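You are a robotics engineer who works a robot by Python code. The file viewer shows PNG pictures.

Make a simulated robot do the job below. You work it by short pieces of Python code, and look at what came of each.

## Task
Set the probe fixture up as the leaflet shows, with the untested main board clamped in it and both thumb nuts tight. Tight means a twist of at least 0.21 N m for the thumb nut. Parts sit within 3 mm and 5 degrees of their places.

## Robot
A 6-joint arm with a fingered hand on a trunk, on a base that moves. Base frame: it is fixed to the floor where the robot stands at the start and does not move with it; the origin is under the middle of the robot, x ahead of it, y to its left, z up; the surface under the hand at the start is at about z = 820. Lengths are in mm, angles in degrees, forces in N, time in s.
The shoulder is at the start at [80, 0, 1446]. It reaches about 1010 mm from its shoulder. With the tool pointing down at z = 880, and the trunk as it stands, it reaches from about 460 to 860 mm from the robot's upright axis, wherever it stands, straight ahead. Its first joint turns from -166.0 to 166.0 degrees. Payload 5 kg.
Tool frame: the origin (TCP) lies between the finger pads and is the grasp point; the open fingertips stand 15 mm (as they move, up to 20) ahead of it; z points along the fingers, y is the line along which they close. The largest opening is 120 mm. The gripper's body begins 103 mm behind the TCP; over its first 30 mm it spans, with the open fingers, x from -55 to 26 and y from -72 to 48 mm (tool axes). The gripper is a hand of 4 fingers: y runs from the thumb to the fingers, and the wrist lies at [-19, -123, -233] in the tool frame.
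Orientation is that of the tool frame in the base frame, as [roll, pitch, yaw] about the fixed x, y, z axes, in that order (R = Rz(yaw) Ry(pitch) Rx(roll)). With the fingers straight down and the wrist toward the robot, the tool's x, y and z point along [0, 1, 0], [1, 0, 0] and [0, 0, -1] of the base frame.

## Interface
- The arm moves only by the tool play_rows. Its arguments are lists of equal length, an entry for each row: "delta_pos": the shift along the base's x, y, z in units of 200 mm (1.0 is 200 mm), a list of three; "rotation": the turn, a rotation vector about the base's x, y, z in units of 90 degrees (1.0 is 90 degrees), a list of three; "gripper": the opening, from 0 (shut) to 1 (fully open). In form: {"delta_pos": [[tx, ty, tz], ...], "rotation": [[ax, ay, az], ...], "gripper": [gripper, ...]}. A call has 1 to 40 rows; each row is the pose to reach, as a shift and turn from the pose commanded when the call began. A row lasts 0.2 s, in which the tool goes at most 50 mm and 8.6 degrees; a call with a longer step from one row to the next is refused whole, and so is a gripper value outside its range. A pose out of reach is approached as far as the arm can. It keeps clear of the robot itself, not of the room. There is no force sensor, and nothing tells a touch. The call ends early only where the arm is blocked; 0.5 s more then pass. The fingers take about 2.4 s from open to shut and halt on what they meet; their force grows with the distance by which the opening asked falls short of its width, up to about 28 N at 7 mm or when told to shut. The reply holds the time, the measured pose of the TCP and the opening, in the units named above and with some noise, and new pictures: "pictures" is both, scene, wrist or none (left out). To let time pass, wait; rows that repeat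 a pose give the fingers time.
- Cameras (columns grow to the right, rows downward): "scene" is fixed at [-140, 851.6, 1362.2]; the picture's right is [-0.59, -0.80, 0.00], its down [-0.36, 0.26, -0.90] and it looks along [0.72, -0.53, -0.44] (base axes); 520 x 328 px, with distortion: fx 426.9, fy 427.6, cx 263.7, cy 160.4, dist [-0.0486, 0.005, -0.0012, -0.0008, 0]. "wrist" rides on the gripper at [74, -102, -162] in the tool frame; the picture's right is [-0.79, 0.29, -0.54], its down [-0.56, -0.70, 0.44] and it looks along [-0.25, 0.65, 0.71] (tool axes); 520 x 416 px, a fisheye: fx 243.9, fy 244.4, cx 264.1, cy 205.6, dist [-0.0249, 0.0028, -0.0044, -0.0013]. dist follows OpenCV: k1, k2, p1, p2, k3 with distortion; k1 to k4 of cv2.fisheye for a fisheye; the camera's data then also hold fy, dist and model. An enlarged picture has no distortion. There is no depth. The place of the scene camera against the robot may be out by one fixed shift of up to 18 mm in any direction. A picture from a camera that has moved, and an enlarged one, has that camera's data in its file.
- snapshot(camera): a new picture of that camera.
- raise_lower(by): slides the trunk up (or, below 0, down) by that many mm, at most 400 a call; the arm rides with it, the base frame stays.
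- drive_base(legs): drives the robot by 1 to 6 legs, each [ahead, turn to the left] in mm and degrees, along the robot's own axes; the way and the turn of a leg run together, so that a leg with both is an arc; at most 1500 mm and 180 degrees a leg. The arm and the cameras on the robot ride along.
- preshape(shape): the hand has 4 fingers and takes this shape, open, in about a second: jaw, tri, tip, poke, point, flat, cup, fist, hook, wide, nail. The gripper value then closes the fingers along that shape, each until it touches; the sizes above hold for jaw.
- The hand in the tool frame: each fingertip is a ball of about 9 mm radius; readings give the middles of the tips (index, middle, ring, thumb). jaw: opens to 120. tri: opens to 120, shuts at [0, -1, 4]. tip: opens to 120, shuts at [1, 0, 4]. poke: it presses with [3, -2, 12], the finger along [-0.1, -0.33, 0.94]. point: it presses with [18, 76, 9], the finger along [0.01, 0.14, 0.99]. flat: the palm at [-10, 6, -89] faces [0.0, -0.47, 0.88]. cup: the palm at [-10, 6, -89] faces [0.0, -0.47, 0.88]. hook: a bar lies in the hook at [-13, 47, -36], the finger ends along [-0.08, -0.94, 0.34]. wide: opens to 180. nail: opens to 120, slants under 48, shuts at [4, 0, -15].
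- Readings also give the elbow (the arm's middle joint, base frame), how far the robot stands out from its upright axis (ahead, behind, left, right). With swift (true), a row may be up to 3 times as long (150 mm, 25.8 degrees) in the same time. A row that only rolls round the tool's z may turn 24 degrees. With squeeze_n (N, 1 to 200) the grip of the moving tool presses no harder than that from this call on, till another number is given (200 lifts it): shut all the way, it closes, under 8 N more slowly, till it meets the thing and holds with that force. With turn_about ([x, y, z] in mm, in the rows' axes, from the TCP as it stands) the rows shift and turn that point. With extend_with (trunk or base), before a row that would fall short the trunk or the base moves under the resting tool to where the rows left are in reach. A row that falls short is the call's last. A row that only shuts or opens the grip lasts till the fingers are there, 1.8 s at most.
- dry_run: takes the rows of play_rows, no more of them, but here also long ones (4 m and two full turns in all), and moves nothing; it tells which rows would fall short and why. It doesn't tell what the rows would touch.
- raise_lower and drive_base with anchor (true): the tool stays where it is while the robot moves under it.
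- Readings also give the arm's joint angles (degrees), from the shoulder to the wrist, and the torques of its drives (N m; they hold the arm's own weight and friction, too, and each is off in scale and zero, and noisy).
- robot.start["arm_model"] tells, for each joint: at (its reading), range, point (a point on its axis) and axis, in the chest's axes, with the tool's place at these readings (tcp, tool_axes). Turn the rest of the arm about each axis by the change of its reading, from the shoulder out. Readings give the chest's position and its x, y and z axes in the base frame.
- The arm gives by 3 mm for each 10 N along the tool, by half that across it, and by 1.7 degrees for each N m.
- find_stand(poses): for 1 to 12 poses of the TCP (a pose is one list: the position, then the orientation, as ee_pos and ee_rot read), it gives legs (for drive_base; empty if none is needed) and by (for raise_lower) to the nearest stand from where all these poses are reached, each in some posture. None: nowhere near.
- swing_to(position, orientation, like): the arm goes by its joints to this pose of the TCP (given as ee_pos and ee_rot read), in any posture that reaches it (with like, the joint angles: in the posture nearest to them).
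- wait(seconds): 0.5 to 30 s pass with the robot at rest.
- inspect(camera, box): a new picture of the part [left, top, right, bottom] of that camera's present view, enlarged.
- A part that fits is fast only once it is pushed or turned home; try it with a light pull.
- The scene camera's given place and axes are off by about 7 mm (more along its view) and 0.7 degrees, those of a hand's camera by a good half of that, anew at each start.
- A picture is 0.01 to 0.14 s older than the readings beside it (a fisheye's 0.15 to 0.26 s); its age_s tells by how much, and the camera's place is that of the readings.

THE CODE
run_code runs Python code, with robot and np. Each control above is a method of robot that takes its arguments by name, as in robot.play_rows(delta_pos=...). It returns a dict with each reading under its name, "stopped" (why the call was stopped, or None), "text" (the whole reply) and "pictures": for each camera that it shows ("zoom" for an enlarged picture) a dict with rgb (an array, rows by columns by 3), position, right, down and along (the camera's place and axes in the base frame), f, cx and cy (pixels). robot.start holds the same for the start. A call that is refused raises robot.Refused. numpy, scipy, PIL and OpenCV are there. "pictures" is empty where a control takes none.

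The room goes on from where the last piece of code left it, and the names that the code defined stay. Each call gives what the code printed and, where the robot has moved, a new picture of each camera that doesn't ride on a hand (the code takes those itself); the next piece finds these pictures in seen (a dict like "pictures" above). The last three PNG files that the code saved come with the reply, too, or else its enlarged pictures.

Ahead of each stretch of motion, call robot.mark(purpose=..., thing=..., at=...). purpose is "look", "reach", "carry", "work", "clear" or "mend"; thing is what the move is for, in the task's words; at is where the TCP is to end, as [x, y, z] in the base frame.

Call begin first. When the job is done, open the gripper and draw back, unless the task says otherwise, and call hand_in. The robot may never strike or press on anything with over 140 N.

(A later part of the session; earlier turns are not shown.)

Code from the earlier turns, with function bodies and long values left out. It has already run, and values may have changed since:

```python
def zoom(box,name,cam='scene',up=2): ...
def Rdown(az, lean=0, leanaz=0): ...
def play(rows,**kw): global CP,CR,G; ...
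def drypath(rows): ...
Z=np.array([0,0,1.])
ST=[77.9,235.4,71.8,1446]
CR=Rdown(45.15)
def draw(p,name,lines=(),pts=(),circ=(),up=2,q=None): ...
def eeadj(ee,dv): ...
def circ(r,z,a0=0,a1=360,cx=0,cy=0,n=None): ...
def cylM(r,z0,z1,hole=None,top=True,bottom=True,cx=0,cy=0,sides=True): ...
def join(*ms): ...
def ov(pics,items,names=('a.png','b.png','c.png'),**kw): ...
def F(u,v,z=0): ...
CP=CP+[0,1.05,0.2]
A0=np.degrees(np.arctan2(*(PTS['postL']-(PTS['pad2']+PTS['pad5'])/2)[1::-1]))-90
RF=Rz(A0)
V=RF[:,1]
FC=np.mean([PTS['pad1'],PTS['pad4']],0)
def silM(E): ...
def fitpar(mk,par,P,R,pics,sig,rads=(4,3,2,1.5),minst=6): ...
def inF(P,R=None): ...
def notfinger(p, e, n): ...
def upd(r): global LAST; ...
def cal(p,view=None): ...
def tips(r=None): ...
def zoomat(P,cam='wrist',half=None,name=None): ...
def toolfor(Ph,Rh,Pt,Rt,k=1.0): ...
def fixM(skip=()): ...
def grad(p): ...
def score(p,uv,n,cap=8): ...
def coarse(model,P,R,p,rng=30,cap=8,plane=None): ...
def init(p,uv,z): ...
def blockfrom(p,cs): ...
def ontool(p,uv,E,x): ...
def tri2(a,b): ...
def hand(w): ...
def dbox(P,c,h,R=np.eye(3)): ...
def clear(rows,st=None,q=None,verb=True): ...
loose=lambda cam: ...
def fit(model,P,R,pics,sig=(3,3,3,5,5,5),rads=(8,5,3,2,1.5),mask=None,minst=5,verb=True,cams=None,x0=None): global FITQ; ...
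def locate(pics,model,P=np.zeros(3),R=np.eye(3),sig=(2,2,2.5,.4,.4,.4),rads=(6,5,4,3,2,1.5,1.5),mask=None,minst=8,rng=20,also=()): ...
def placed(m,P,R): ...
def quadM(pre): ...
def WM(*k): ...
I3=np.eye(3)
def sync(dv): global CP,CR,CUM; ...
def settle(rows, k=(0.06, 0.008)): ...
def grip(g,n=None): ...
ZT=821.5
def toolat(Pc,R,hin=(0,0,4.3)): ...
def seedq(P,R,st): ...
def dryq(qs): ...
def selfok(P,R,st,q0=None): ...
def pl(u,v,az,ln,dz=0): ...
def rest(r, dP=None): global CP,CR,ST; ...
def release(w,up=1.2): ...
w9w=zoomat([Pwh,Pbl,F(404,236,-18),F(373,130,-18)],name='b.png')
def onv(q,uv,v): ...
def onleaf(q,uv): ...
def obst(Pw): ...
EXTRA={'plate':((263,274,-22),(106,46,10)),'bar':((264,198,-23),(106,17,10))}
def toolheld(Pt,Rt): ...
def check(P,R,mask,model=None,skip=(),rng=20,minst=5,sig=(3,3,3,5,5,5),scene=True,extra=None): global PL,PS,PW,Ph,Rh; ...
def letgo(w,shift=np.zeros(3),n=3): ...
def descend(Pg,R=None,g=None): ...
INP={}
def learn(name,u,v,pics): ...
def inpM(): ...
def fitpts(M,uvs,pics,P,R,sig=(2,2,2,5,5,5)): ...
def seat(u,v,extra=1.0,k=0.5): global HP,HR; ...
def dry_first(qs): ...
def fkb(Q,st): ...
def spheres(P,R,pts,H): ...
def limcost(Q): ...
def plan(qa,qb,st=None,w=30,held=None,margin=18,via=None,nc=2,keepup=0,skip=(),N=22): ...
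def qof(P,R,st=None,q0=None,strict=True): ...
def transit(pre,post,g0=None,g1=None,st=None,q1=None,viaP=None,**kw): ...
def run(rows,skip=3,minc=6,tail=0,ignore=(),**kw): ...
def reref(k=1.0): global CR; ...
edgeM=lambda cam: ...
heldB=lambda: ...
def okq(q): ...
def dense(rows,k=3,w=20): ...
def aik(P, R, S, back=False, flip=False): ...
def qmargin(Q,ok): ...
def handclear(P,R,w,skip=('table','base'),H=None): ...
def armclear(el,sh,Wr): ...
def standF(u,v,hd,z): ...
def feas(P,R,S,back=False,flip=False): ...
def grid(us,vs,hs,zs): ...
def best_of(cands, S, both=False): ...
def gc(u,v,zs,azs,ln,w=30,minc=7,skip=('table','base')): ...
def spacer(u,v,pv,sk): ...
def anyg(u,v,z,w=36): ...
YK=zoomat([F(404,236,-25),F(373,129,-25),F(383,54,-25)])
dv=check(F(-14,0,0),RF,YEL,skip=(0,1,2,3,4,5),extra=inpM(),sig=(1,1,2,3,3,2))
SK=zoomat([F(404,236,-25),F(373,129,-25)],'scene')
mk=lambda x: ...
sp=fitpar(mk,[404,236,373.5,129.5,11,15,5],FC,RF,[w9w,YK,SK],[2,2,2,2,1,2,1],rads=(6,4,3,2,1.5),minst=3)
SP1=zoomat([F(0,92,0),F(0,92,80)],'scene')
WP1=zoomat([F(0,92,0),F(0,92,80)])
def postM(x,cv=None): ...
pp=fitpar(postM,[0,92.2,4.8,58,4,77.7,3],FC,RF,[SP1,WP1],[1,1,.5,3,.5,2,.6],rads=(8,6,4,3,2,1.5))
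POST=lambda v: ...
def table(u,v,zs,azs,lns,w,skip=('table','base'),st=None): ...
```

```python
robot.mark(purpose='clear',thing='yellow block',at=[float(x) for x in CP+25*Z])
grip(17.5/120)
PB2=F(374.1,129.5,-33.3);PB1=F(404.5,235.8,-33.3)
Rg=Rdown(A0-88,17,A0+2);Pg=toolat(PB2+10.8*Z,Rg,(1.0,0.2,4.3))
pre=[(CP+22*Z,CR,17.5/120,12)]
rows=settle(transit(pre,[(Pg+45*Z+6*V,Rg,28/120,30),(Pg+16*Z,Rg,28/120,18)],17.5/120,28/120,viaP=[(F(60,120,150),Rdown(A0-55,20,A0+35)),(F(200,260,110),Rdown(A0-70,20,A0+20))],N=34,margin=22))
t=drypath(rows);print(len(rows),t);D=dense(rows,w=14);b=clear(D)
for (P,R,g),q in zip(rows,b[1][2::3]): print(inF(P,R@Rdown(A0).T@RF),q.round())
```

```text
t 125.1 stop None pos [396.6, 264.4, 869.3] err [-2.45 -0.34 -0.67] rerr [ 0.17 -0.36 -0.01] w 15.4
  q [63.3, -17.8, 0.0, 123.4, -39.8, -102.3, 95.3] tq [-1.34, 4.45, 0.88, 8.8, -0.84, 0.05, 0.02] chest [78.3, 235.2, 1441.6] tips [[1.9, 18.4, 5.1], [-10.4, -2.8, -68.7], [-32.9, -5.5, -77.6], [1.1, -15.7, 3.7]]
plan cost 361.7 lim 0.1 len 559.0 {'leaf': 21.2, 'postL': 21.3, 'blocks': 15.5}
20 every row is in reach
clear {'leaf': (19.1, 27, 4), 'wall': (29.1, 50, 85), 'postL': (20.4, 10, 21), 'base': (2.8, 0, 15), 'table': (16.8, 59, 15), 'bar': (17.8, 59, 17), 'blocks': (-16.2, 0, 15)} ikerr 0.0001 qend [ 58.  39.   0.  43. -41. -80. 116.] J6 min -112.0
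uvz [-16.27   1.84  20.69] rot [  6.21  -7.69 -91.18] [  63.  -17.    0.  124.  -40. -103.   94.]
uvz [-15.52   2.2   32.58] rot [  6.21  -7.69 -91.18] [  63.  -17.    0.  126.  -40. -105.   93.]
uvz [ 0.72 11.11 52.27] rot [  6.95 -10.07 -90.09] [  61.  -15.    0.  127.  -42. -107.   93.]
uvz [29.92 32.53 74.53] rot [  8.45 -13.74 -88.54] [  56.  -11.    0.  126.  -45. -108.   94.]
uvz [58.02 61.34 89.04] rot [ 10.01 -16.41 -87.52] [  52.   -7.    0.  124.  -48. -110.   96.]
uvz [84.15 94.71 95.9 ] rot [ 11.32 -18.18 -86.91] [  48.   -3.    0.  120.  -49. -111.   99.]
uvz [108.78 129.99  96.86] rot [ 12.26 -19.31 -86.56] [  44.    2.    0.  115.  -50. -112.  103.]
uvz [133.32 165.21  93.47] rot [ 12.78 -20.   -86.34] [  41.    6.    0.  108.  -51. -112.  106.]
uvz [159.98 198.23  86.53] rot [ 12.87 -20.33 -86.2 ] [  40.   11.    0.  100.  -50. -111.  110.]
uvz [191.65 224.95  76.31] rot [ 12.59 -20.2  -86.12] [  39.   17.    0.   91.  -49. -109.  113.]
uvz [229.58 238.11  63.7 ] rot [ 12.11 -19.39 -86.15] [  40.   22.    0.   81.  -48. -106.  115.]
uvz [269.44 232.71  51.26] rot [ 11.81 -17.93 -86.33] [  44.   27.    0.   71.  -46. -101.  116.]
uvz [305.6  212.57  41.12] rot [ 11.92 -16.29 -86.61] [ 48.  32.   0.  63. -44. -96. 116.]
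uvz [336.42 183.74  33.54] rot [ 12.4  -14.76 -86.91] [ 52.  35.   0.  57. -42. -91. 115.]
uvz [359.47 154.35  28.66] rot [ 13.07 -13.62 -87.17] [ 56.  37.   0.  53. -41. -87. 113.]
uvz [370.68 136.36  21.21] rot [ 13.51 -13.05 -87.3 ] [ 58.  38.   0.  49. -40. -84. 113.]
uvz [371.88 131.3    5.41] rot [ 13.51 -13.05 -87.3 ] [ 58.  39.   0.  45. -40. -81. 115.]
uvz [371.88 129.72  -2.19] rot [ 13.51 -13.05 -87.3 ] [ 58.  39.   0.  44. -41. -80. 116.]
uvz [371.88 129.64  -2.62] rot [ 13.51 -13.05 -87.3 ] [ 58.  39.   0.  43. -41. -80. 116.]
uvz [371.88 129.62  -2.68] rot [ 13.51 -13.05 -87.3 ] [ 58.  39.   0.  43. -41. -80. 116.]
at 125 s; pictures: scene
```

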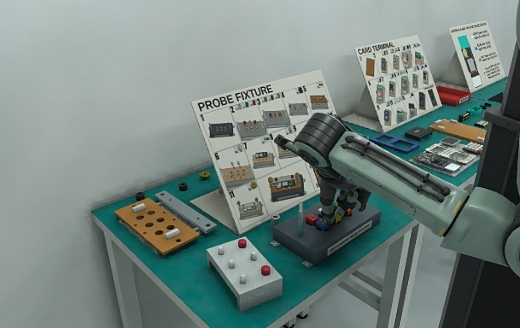

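```python
pre=[(CP+30*Z,CR,17.5/120,15)]
rows=settle(transit(pre,[(Pg+45*Z+6*V,Rg,28/120,30),(Pg+16*Z,Rg,28/120,18)],17.5/120,28/120,viaP=[(F(60,120,150),Rdown(A0-55,20,A0+35)),(F(200,260,110),Rdown(A0-70,20,A0+20))],N=34,margin=22))
t=drypath(rows);print(len(rows),t);b=clear(dense(rows,w=14)[8:])[0]
SPC=cylM(10.75,0,14.6,hole=5.15)
if 'every' in t and min(v[0] for v in b.values())>8:
    robot.mark(purpose='reach',thing='black spacer',at=[float(x) for x in Pg]);play(rows)
    PS=zoomat([PB2+8*Z],'scene');PW=zoomat([PB2+8*Z]);PL=zoom([0,0,520,416],'c.png','wrist');cal(PL)
    ov([PS,PW],[(SPC,PB2,I3)]);ov([PL],[(WM('plate','edge'),np.zeros(3),I3)],names=['c.png'])
```

```text
plan cost 355.6 lim 0.1 len 551.0 {'leaf': 21.0, 'postL': 21.3, 'blocks': 20.6}
20 every row is in reach
clear {'leaf': (19.4, 19, 4), 'wall': (29.1, 42, 85), 'postL': (21.1, 2, 21), 'table': (16.8, 51, 15), 'bar': (17.8, 51, 17), 'blocks': (20.8, 0, 15)} ikerr 0.0001 qend [ 58.  39.   0.  43. -41. -80. 116.] J6 min -112.0
t 129.5 stop None pos [769.3, 432.3, 849.5] err [-2.87  0.93 -2.61] rerr [ 0.29 -0.67  0.32] w 26.5
  q [58.5, 38.4, 0.0, 44.8, -40.4, -79.3, 115.8] tq [-1.81, 28.62, 0.74, 10.42, -1.36, -0.04, 0.09] chest [78.7, 235.4, 1441.6] tips [[1.5, 23.1, 5.2], [-10.7, -4.0, -56.0], [-33.2, -7.9, -65.5], [-0.2, -23.6, 3.4]]
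at 130 s; pictures: scene, a.png, b.png, c.png
```

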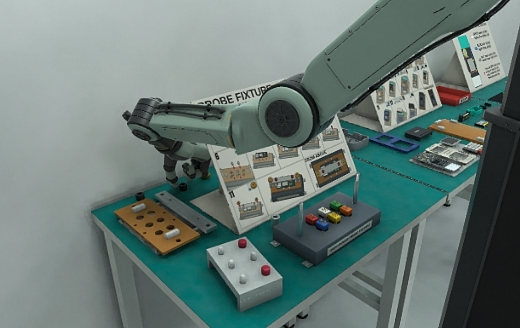

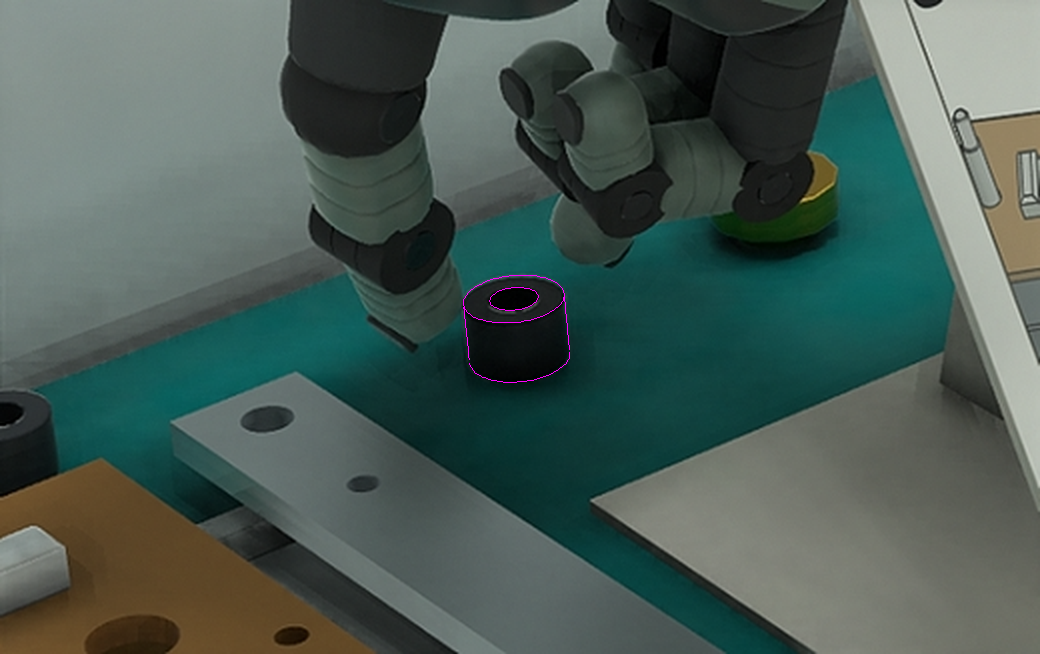

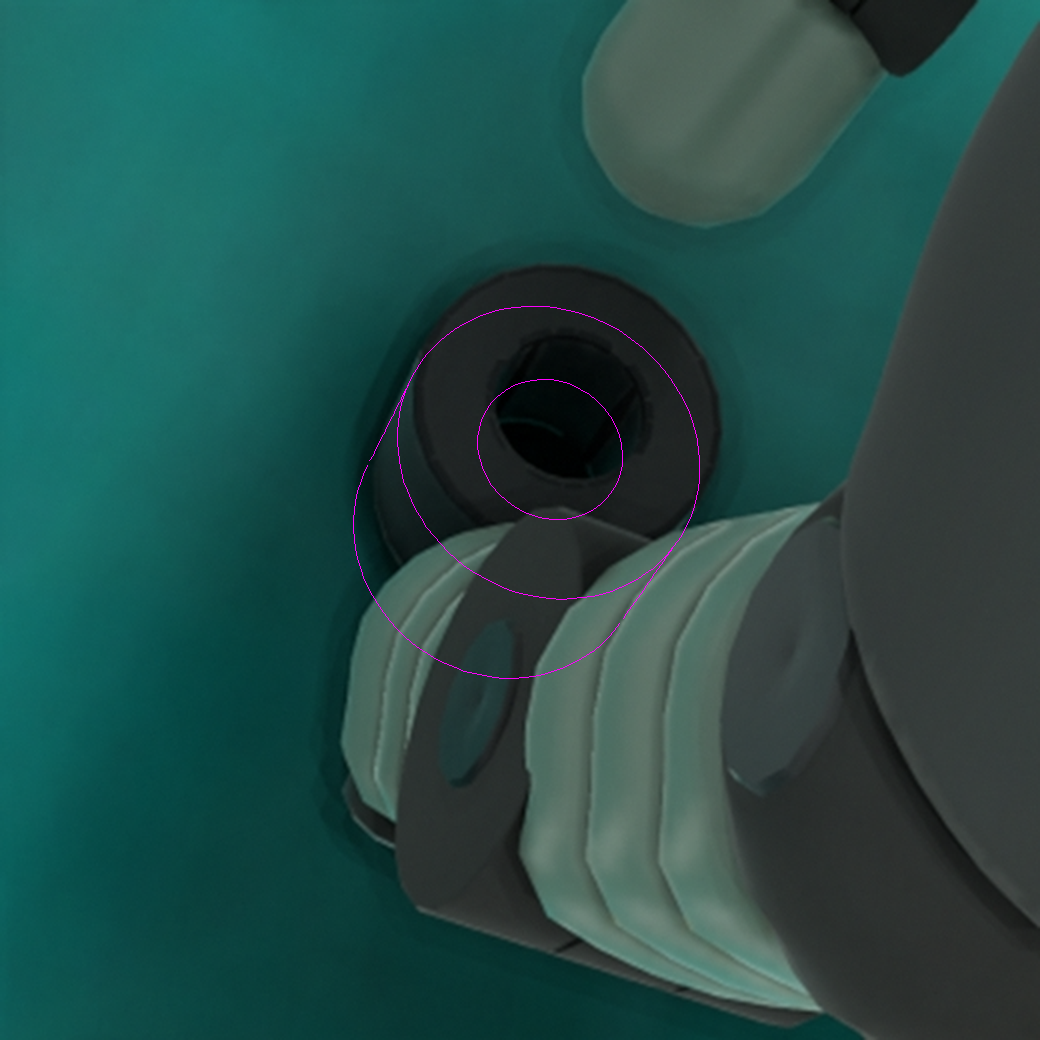

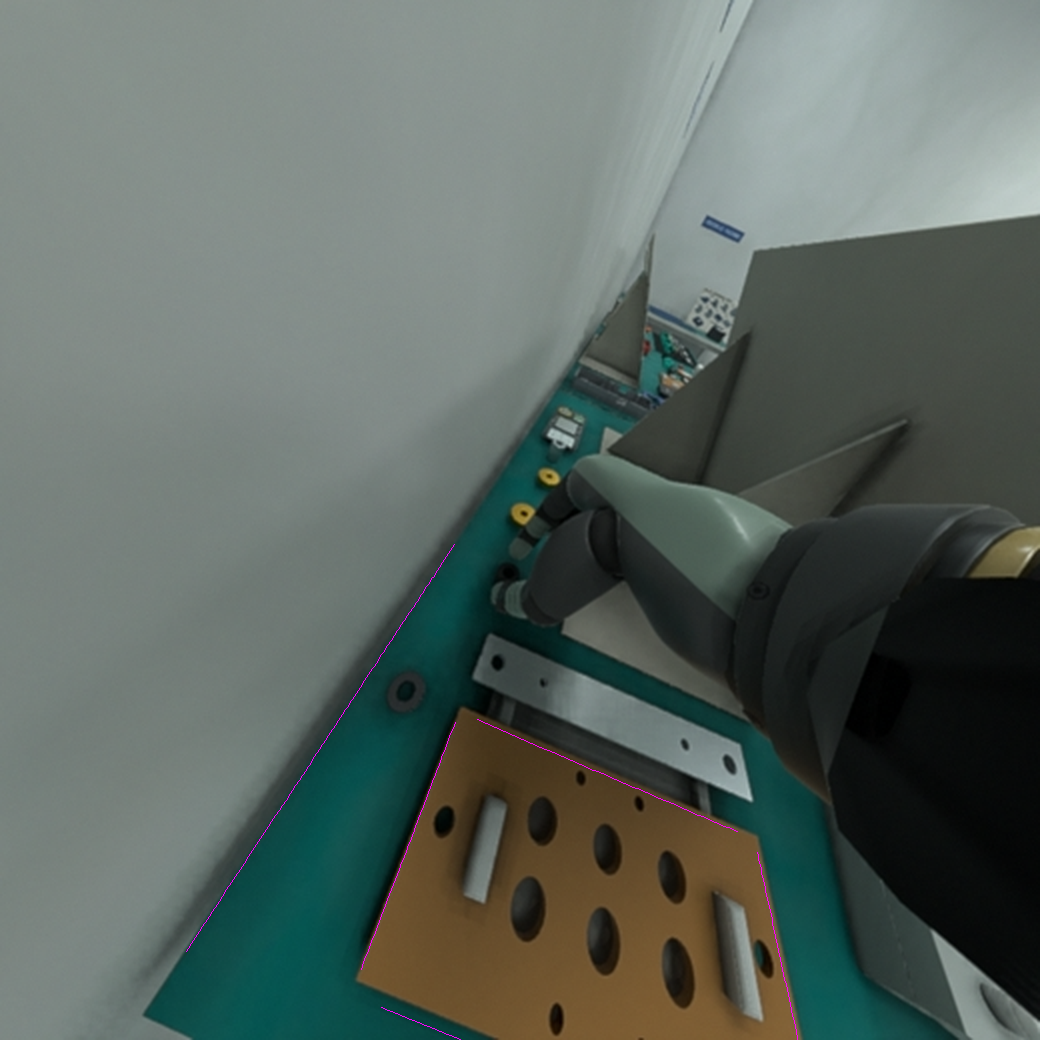

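```python
KP=zoomat([F(369,227,-15),F(369,321,-15),F(270,227,-15),F(270,321,-15),F(410,236,-20)]);KP2=zoomat([F(157,227,-15),F(157,300,-15),F(270,227,-15),F(270,300,-15)])
KB=zoomat([F(372,183,-13),F(372,213,-13),F(157,183,-13),F(157,213,-13)]);KN=zoomat([F(383,70,-25),F(374,-40,-25)]);KM=zoomat([F(350,-120,-20),F(410,-120,-20),F(350,-250,-20),F(410,-250,-20),F(380,-80,-33)])
M=join(WM('plate'),placed(SPC,PB1,I3),placed(SPC,PB2,I3))
dv=locate([KP,KP2,PW],M,rng=14,minst=3,rads=(12,8,5,3,2,1.5,1.5),also=[PL,KB,KN,KM])
Ph,Rh=fit(SPC,PB2,I3,[PW,PS],sig=(2,2,.3,.01,.01,.01),minst=2.5);print(inF(Ph))
ov([PW],[(SPC,Ph,Rh)]);ov([KP],[(M,np.zeros(3),I3)],names=['b.png']);draw(KM,'c.png');
```

```text
tool true-cmd [-0.49  2.75 -1.67 -0.04 -0.24  0.26] sd [0.07 0.1  0.17 0.24 0.11 0.03] n [278, 68, 160] inl 0.86
fit d [-0.    0.16  0.18 -0.    0.   -0.  ] sd [0.06 0.09 0.12 0.01 0.01 0.01] n [164, 216] inl 0.86
uvz [374.11 129.66 -33.12]
at 130 s; pictures: a.png, b.png, c.png
```

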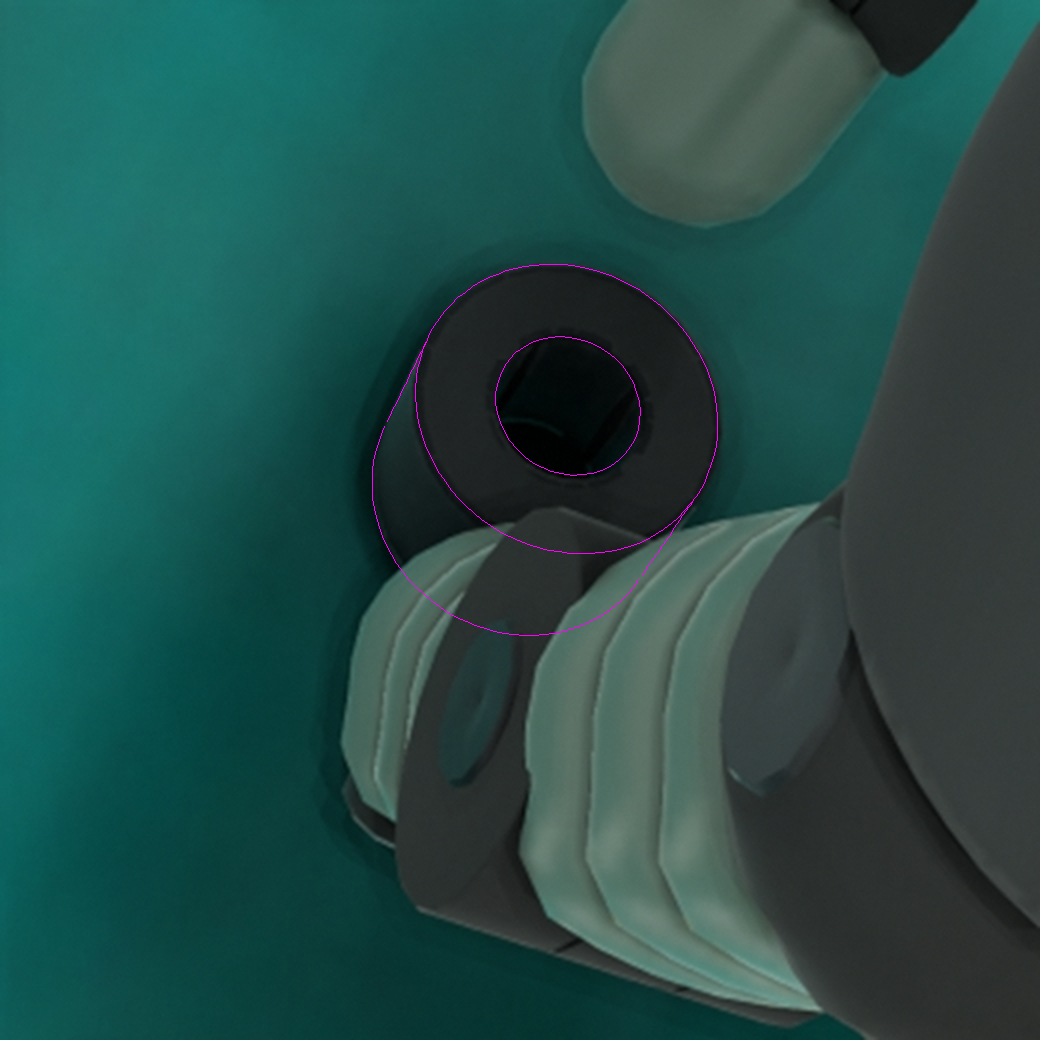

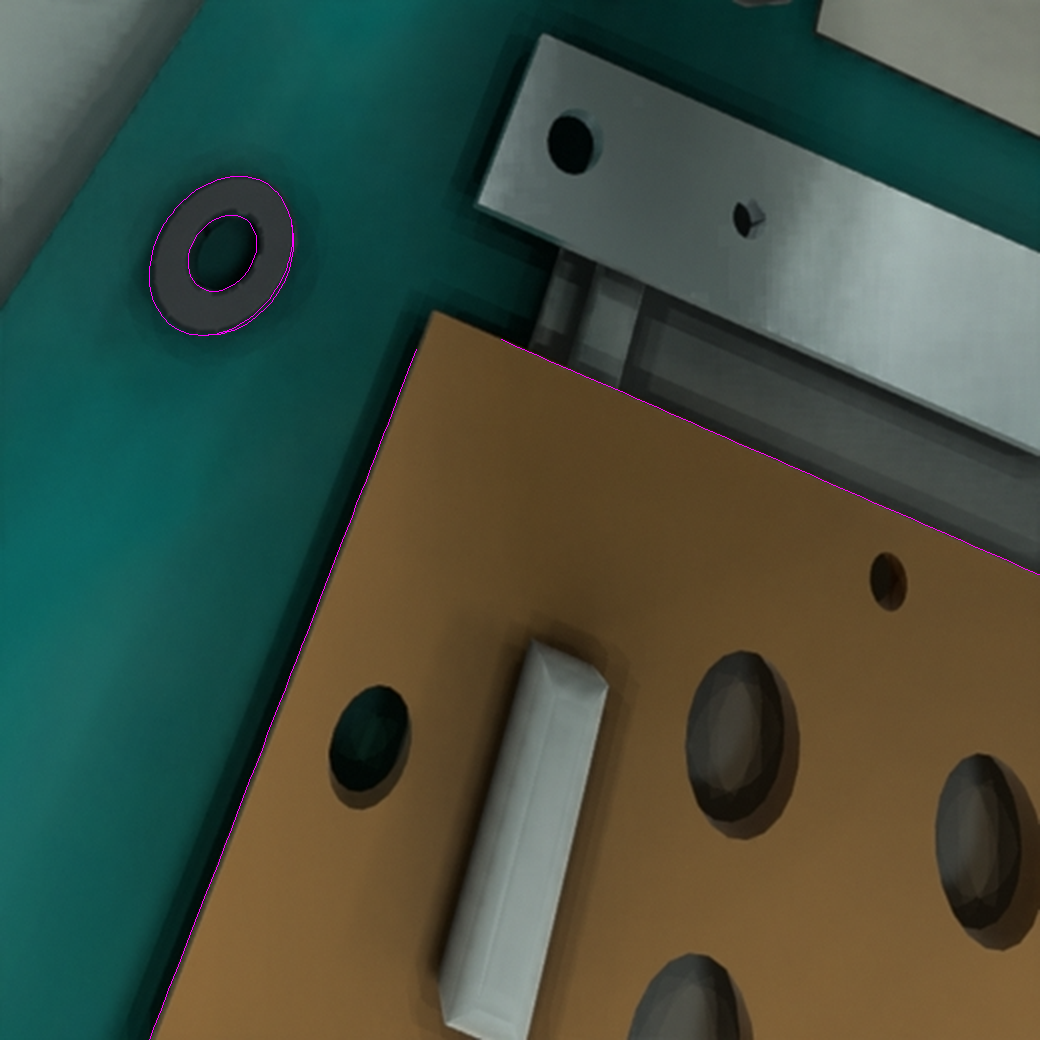

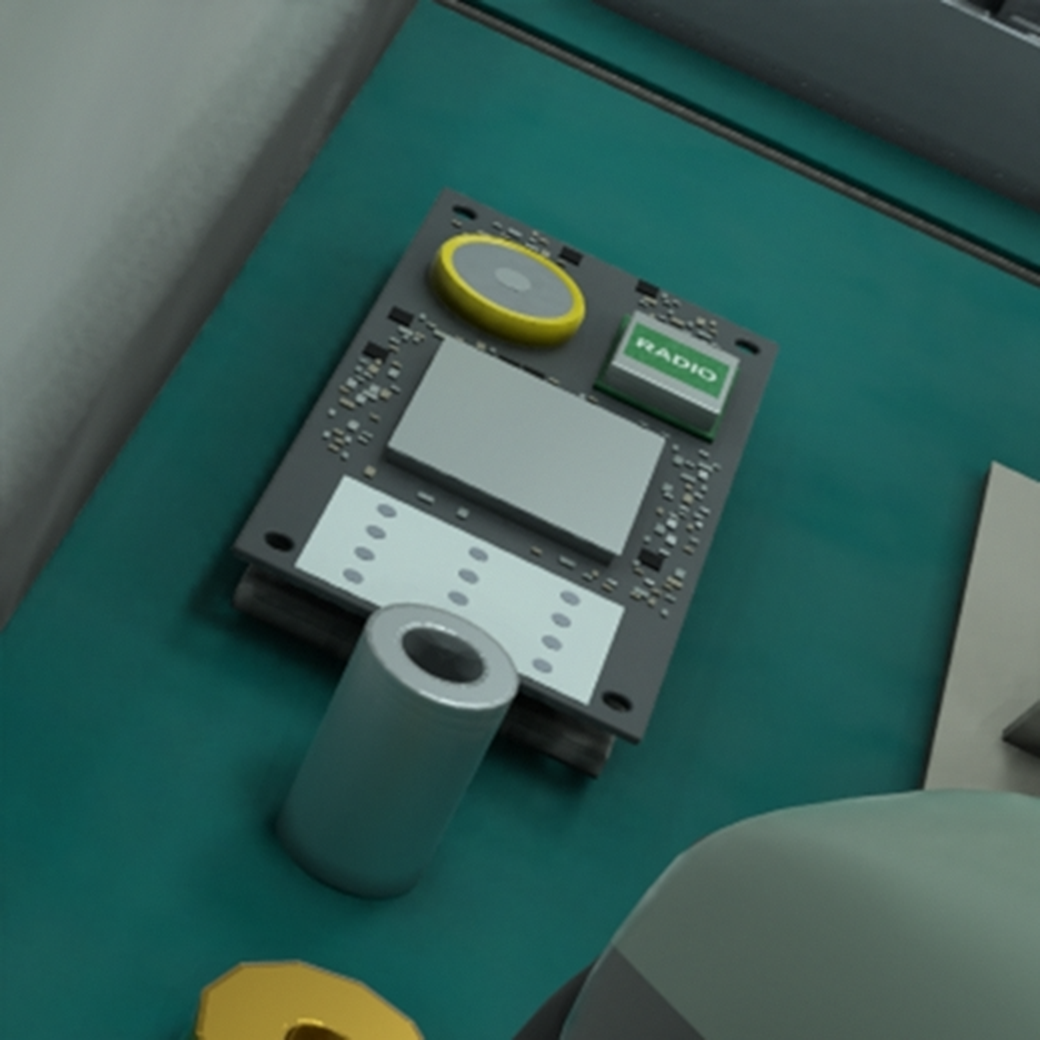

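```python
sync(dv);PB2=np.r_[Ph[:2],ZT]
Pg=toolat(PB2+10.9*Z,Rg,(1.0,0.2,4.3))
descend(Pg,Rg,27/120);grip(0,8)
HP=CR.T@(PB2-CP);HR=CR.T@RF
def heldS(r=13,h=7): return np.array([np.r_[HP+HR@np.array([0,0,h]),r]])
R3=Rdown(A0-72,17,A0+18);P3=F(0,-92,84)-R3@HP
pre=[(CP+30*Z+3*V,CR,0,15)]
rows=settle(transit(pre,[(P3+14*Z,R3,0,25),(P3,R3,0,12)],0,0,held=heldS(),viaP=[(F(200,260,110),Rdown(A0-75,20,A0+15)),(F(70,100,150),Rdown(A0-70,20,A0+20))],N=34,margin=22,keepup=0.01))
t=drypath(rows);print(len(rows),t);D=dense(rows,w=20);b=clear(D)
for (P,R,g),q in zip(rows[::2],b[1][2::6]): print(inF(P+R@HP,R@HR),q.round())
PW=zoomat([PB2+8*Z],name='a.png')
```

```text
t 130.6 stop None pos [771.7, 428.8, 835.4] err [-0.47 -2.72 -0.82] rerr [ 0.6  -0.12 -0.17] w 26.5
  q [58.8, 39.8, 0.0, 40.0, -40.4, -77.0, 117.8] tq [-1.65, 28.74, 0.92, 10.18, -1.28, -0.22, 0.05] chest [78.6, 235.3, 1441.6] tips [[1.5, 23.1, 5.2], [-10.7, -4.0, -56.0], [-33.2, -7.9, -65.5], [-0.2, -23.6, 3.4]]
t 131.9 stop None pos [771.6, 428.7, 835.4] err [-0.57 -2.82 -0.82] rerr [ 0.6  -0.12 -0.17] w 15.3
  q [58.8, 39.8, 0.0, 40.1, -40.4, -77.0, 117.8] tq [-1.78, 29.56, 0.71, 9.99, -1.32, -0.12, 0.1] chest [78.6, 235.2, 1441.6] tips [[2.7, 17.2, 5.4], [-10.7, -4.0, -62.2], [-33.2, -8.3, -71.3], [-0.4, -18.3, 3.3]]
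plan cost 426.0 lim 0.0 len 613.0 {'leaf': 21.0, 'postR': 17.1, 'bar': 21.3}
21 every row is in reach
clear {'leaf': (18.8, 15, 70), 'wall': (29.1, 4, 85), 'leafsup': (29.0, 0, 70), 'postR': (11.2, 61, 15), 'table': (3.2, 0, 15), 'bar': (13.7, 0, 19)} ikerr 0.0001 qend [ 98. -21.   0. 138. -17. -81.  51.] J6 min -111.0
uvz [374.11 130.34 -26.48] rot [ 0. -0.  0.] [ 58.  40.   0.  40. -41. -78. 117.]
uvz [365.85 146.56   2.92] rot [-0.81  0.27  0.07] [ 56.  38.   0.  49. -41. -84. 114.]
uvz [315.67 205.14  34.28] rot [-4.69  0.68  0.47] [ 48.  34.   0.  61. -44. -96. 114.]
uvz [241.07 231.52  59.32] rot [-6.7  -0.41  1.29] [  42.   25.    0.   79.  -48. -107.  111.]
uvz [167.05 197.18  73.6 ] rot [-5.87 -1.18  3.28] [  40.   12.    0.  100.  -50. -111.  104.]
uvz [114.79 130.57  83.51] rot [-4.13 -0.61  6.25] [  46.    1.    0.  117.  -48. -110.   95.]
uvz [72.05 56.93 92.98] rot [-2.45  0.67  9.91] [  57.   -8.    0.  129.  -42. -104.   83.]
uvz [ 31.87 -18.42  99.13] rot [-0.82  1.61 13.87] [ 75. -16.   0. 138. -32. -95.  68.]
uvz [  2.78 -84.66  97.55] rot [-0.01  0.22 15.94] [ 95. -20.   0. 140. -19. -85.  52.]
uvz [ -0.   -92.    84.33] rot [ 0. -0. 16.] [ 98. -21.   0. 138. -17. -81.  51.]
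uvz [ -0. -92.  84.] rot [ 0. -0. 16.] [ 98. -21.   0. 138. -17. -81.  51.]
at 132 s; pictures: scene, a.png
```

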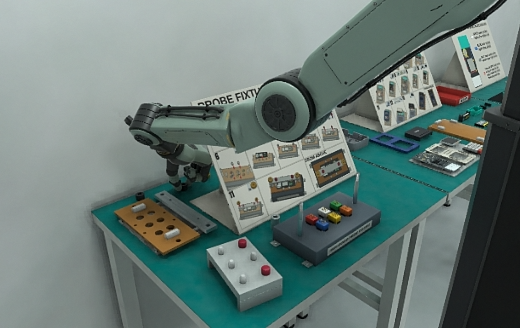

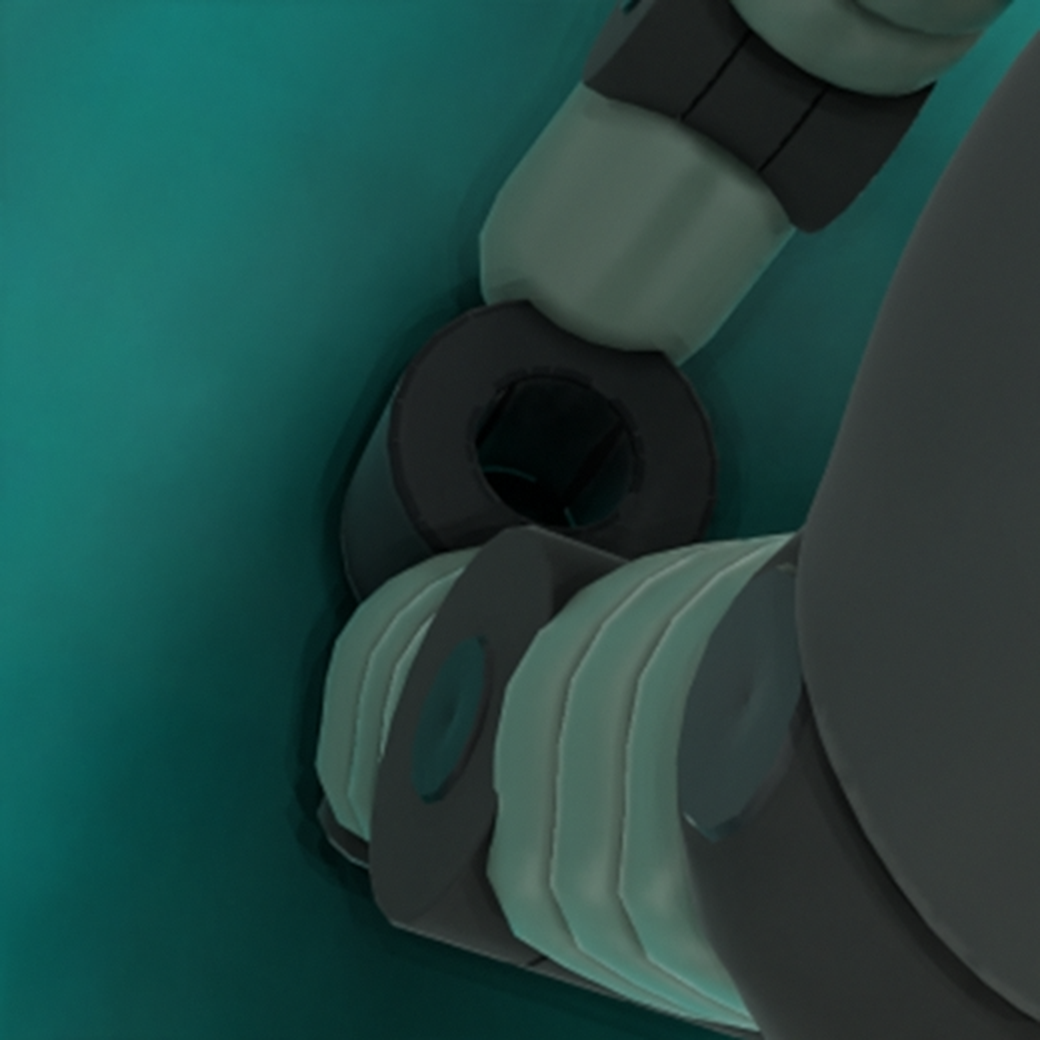

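```python
robot.mark(purpose='carry',thing='black spacer',at=[float(x) for x in F(0,-92,0)-R3@HP]);play(rows)
INP['yellow']=(np.array([-14.2,0.1,-0.3]),I3)
def check2(model,Lpts,M,mask=None,sig=(3,3,3,5,5,.01),minst=3,scene=True,cz=8,rng=16,crs=12,look=None,show_=True):
    global PS,PW,PL,Ph,Rh
    P=CP+CR@HP;c=[P+cz*Z] if look is None else look
    PS=zoomat(c,'scene');PW=zoomat(c);PLs=[zoomat(L) for L in Lpts];PL=PLs[0]
    dv=locate(PLs,M,FC,RF,rng=rng,also=[PW]);Pe,Re=eeadj((CP,CR),dv)
    P,R=Pe+Re@HP,Re@HR;print('by hand pose',inF(P,R));pics=[PW,PS] if scene else [PW]
    Ph,Rh=fit(model,P,R,pics,mask=mask,minst=minst,sig=sig,x0=np.r_[coarse(model,P,R,PW,rng=crs)-P,0,0,0] if crs else None);print('seen',inF(Ph,Rh),'axis',(RF.T@Rh[:,2]*57.3)[:2].round(2))
    if show_: ov([PS,PW],[(model,Ph,Rh),(M,FC,RF)]);ov([PL],[(M,FC,RF)],names=['c.png'])
    return dv
LB=[[F(u,v) for u in(-30,30) for v in (-55,55)]]
dv=check2(SPC,LB,inpM())
```

```text
t 136.4 stop None pos [419.7, 169.6, 954.1] err [-2.98 -2.73  0.59] rerr [0.35 0.15 0.07] w 14.7
  q [99.0, -20.7, 0.0, 138.7, -16.3, -81.2, 50.0] tq [-2.35, 4.8, 0.7, 11.08, -0.57, 1.24, 0.17] chest [78.4, 235.2, 1441.6] tips [[2.7, 17.2, 5.4], [-11.1, -2.2, -69.2], [-33.3, -4.8, -78.3], [-0.1, -18.4, 3.9]]
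tool true-cmd [-1.66 -1.96  0.59 -0.04  0.07 -0.09] sd [0.56 0.5  0.56 0.32 0.36 0.08] n [564] inl 0.94
by hand pose uvz [ -1.86 -93.79  84.59] rot [-0.02  0.08 15.91]
fit d [ 0.37 -0.53 -1.06  0.9  -0.12 -0.  ] sd [0.16 0.22 0.24 0.77 0.71 0.01] n [131, 105] inl 0.85
seen uvz [ -1.55 -94.36  83.53] rot [ 0.83 -0.26 15.91] axis [-0.14 -0.86]
at 136 s; pictures: scene, a.png, b.png, c.png
```

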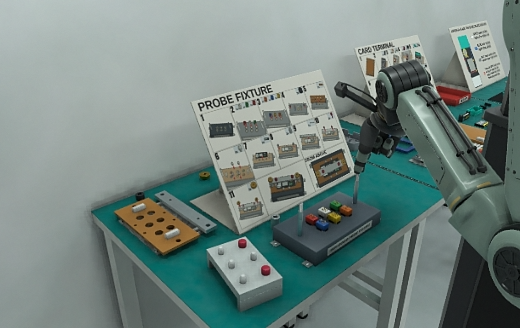

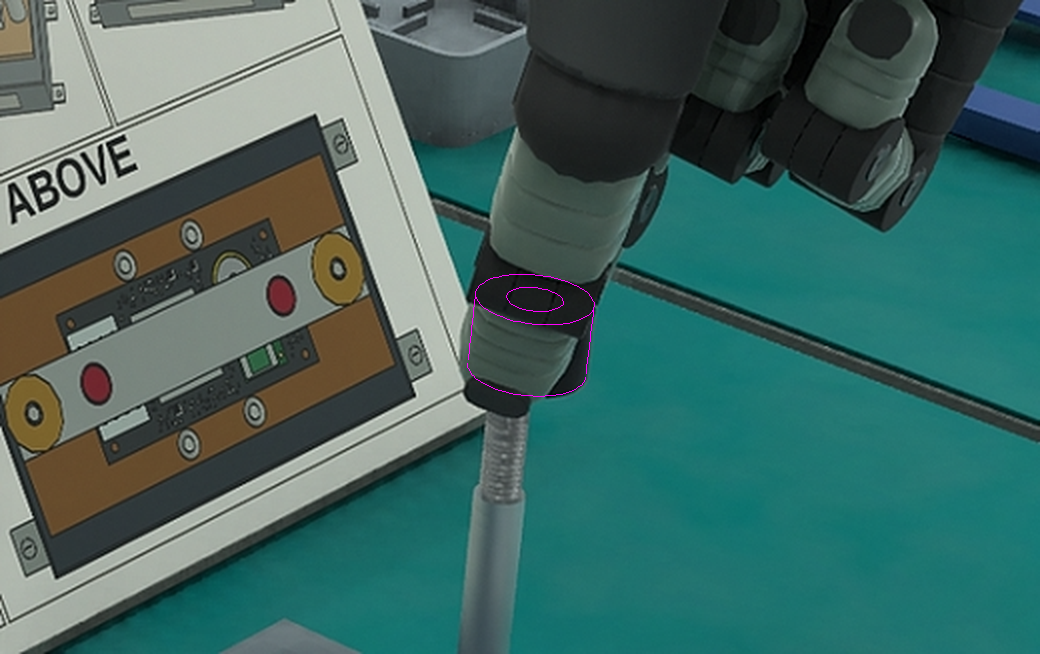

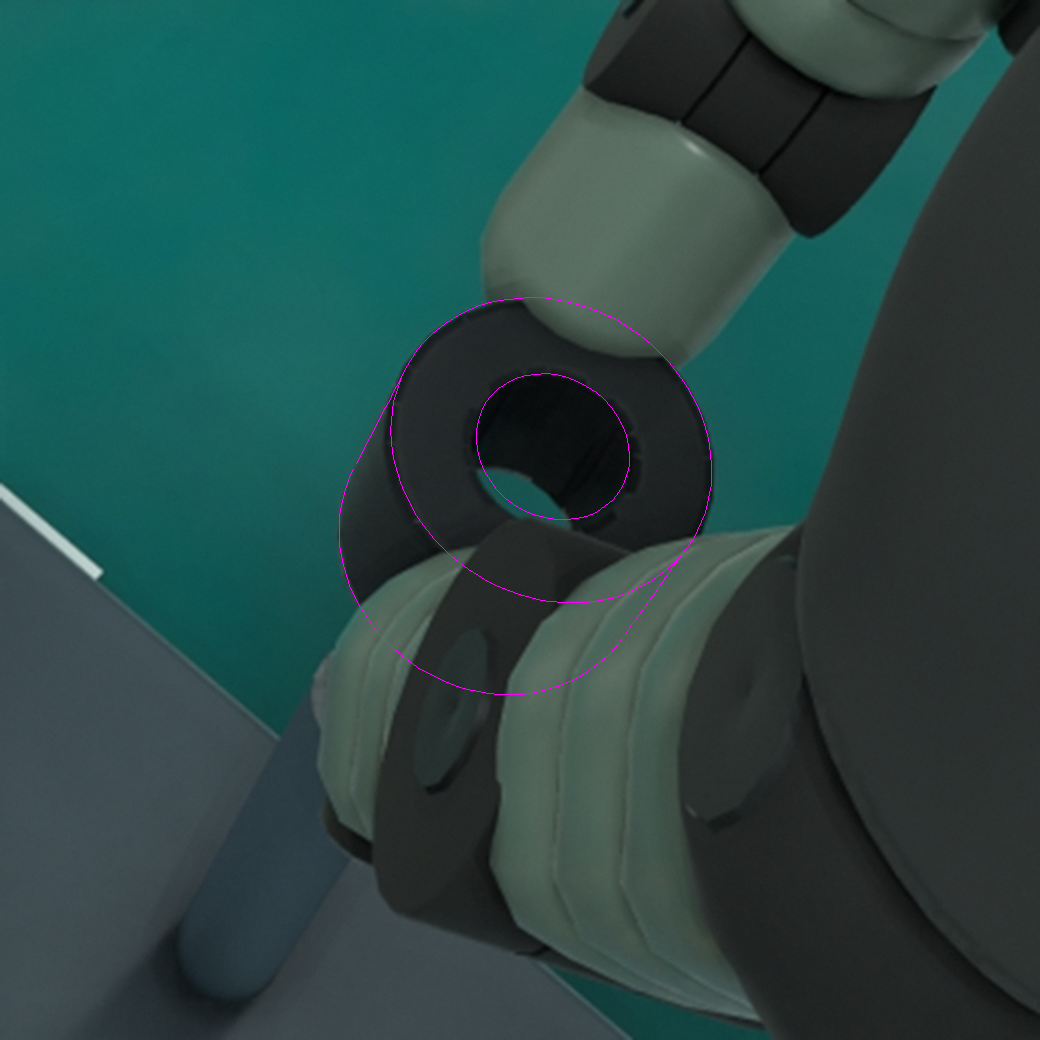

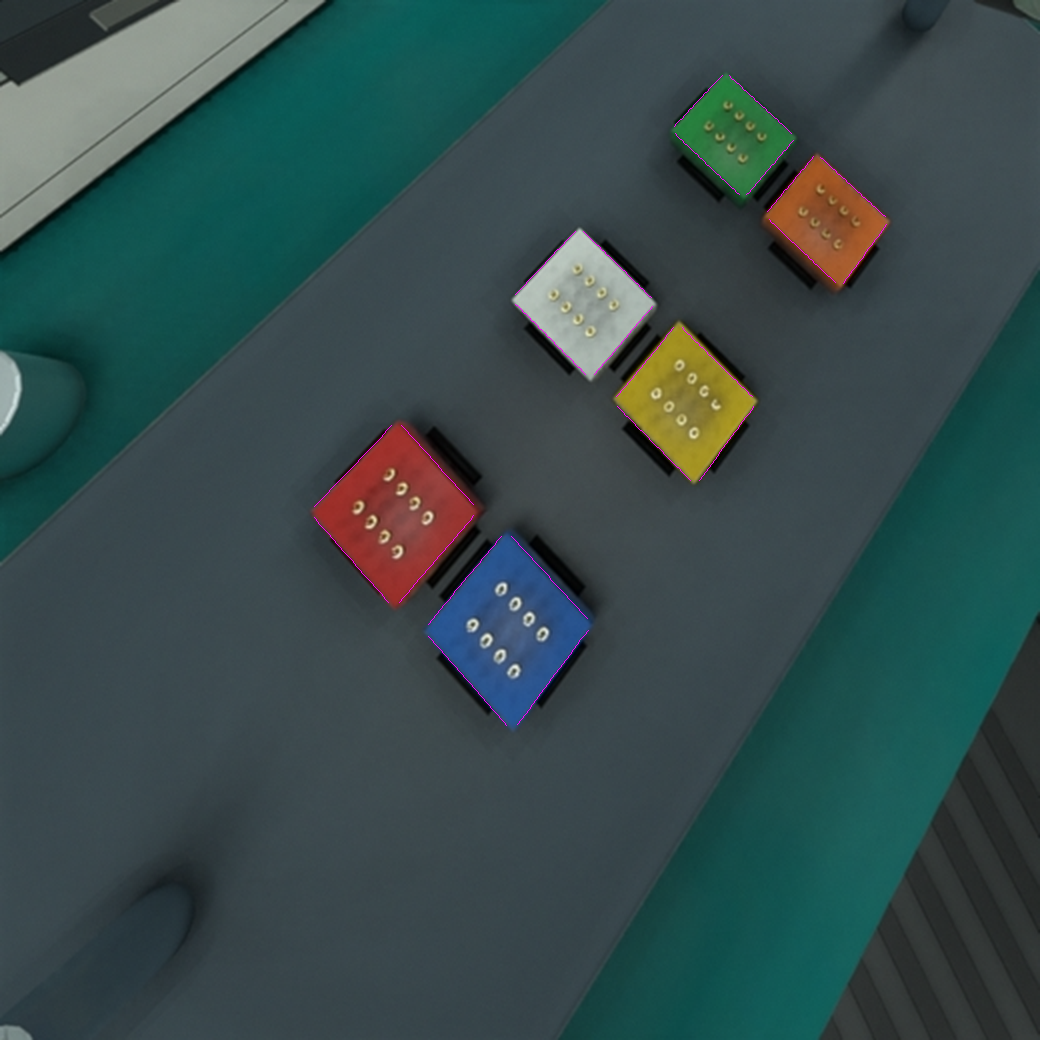

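```python
ZL=zoomat([F(0,92,0),F(0,92,80)]);ZR=zoomat([F(0,-92,0),F(0,-92,80)]);SR=zoomat([F(0,-92,0),F(0,-92,95)],'scene')
PL_=postM([0.2,91.95,4.8,57.8,4,77.85,3.0]);M=join(inpM(),PL_)
dv=locate([PL,ZL],M,FC,RF,rng=12,also=[PW,ZR],minst=4)
pr=fitpar(postM,[0,-92,4.8,57.8,4,77.85,3],FC,RF,[SR,ZR],[1,1,.05,.3,.05,.1,.05],rads=(5,4,3,2,1.5),minst=4)
Ph,Rh=fit(SPC,*(lambda e:(e[0]+e[1]@HP,e[1]@HR))(eeadj((CP,CR),dv)),[PW],minst=2.5,sig=(1,1,1,2,2,.01));print(inF(Ph,Rh))
ov([SR,ZR,ZL],[(join(PL_,postM(pr)),FC,RF),(SPC,Ph,Rh)])
```

```text
tool true-cmd [-1.33 -2.18  0.2   0.1   0.29 -0.11] sd [0.28 0.31 0.28 0.2  0.13 0.06] n [619, 267] inl 0.95
[ -0.08 -91.72   4.76  57.97   3.98  77.86   3.  ] inl 0.9298701298701298
fit d [ 0.13  0.01  0.05 -0.1   0.13  0.  ] sd [0.21 0.42 0.63 0.93 0.72 0.01] n [127] inl 0.91
uvz [ -1.48 -94.01  84.24] rot [ 0.09  0.41 15.89]
at 136 s; pictures: a.png, b.png, c.png
```

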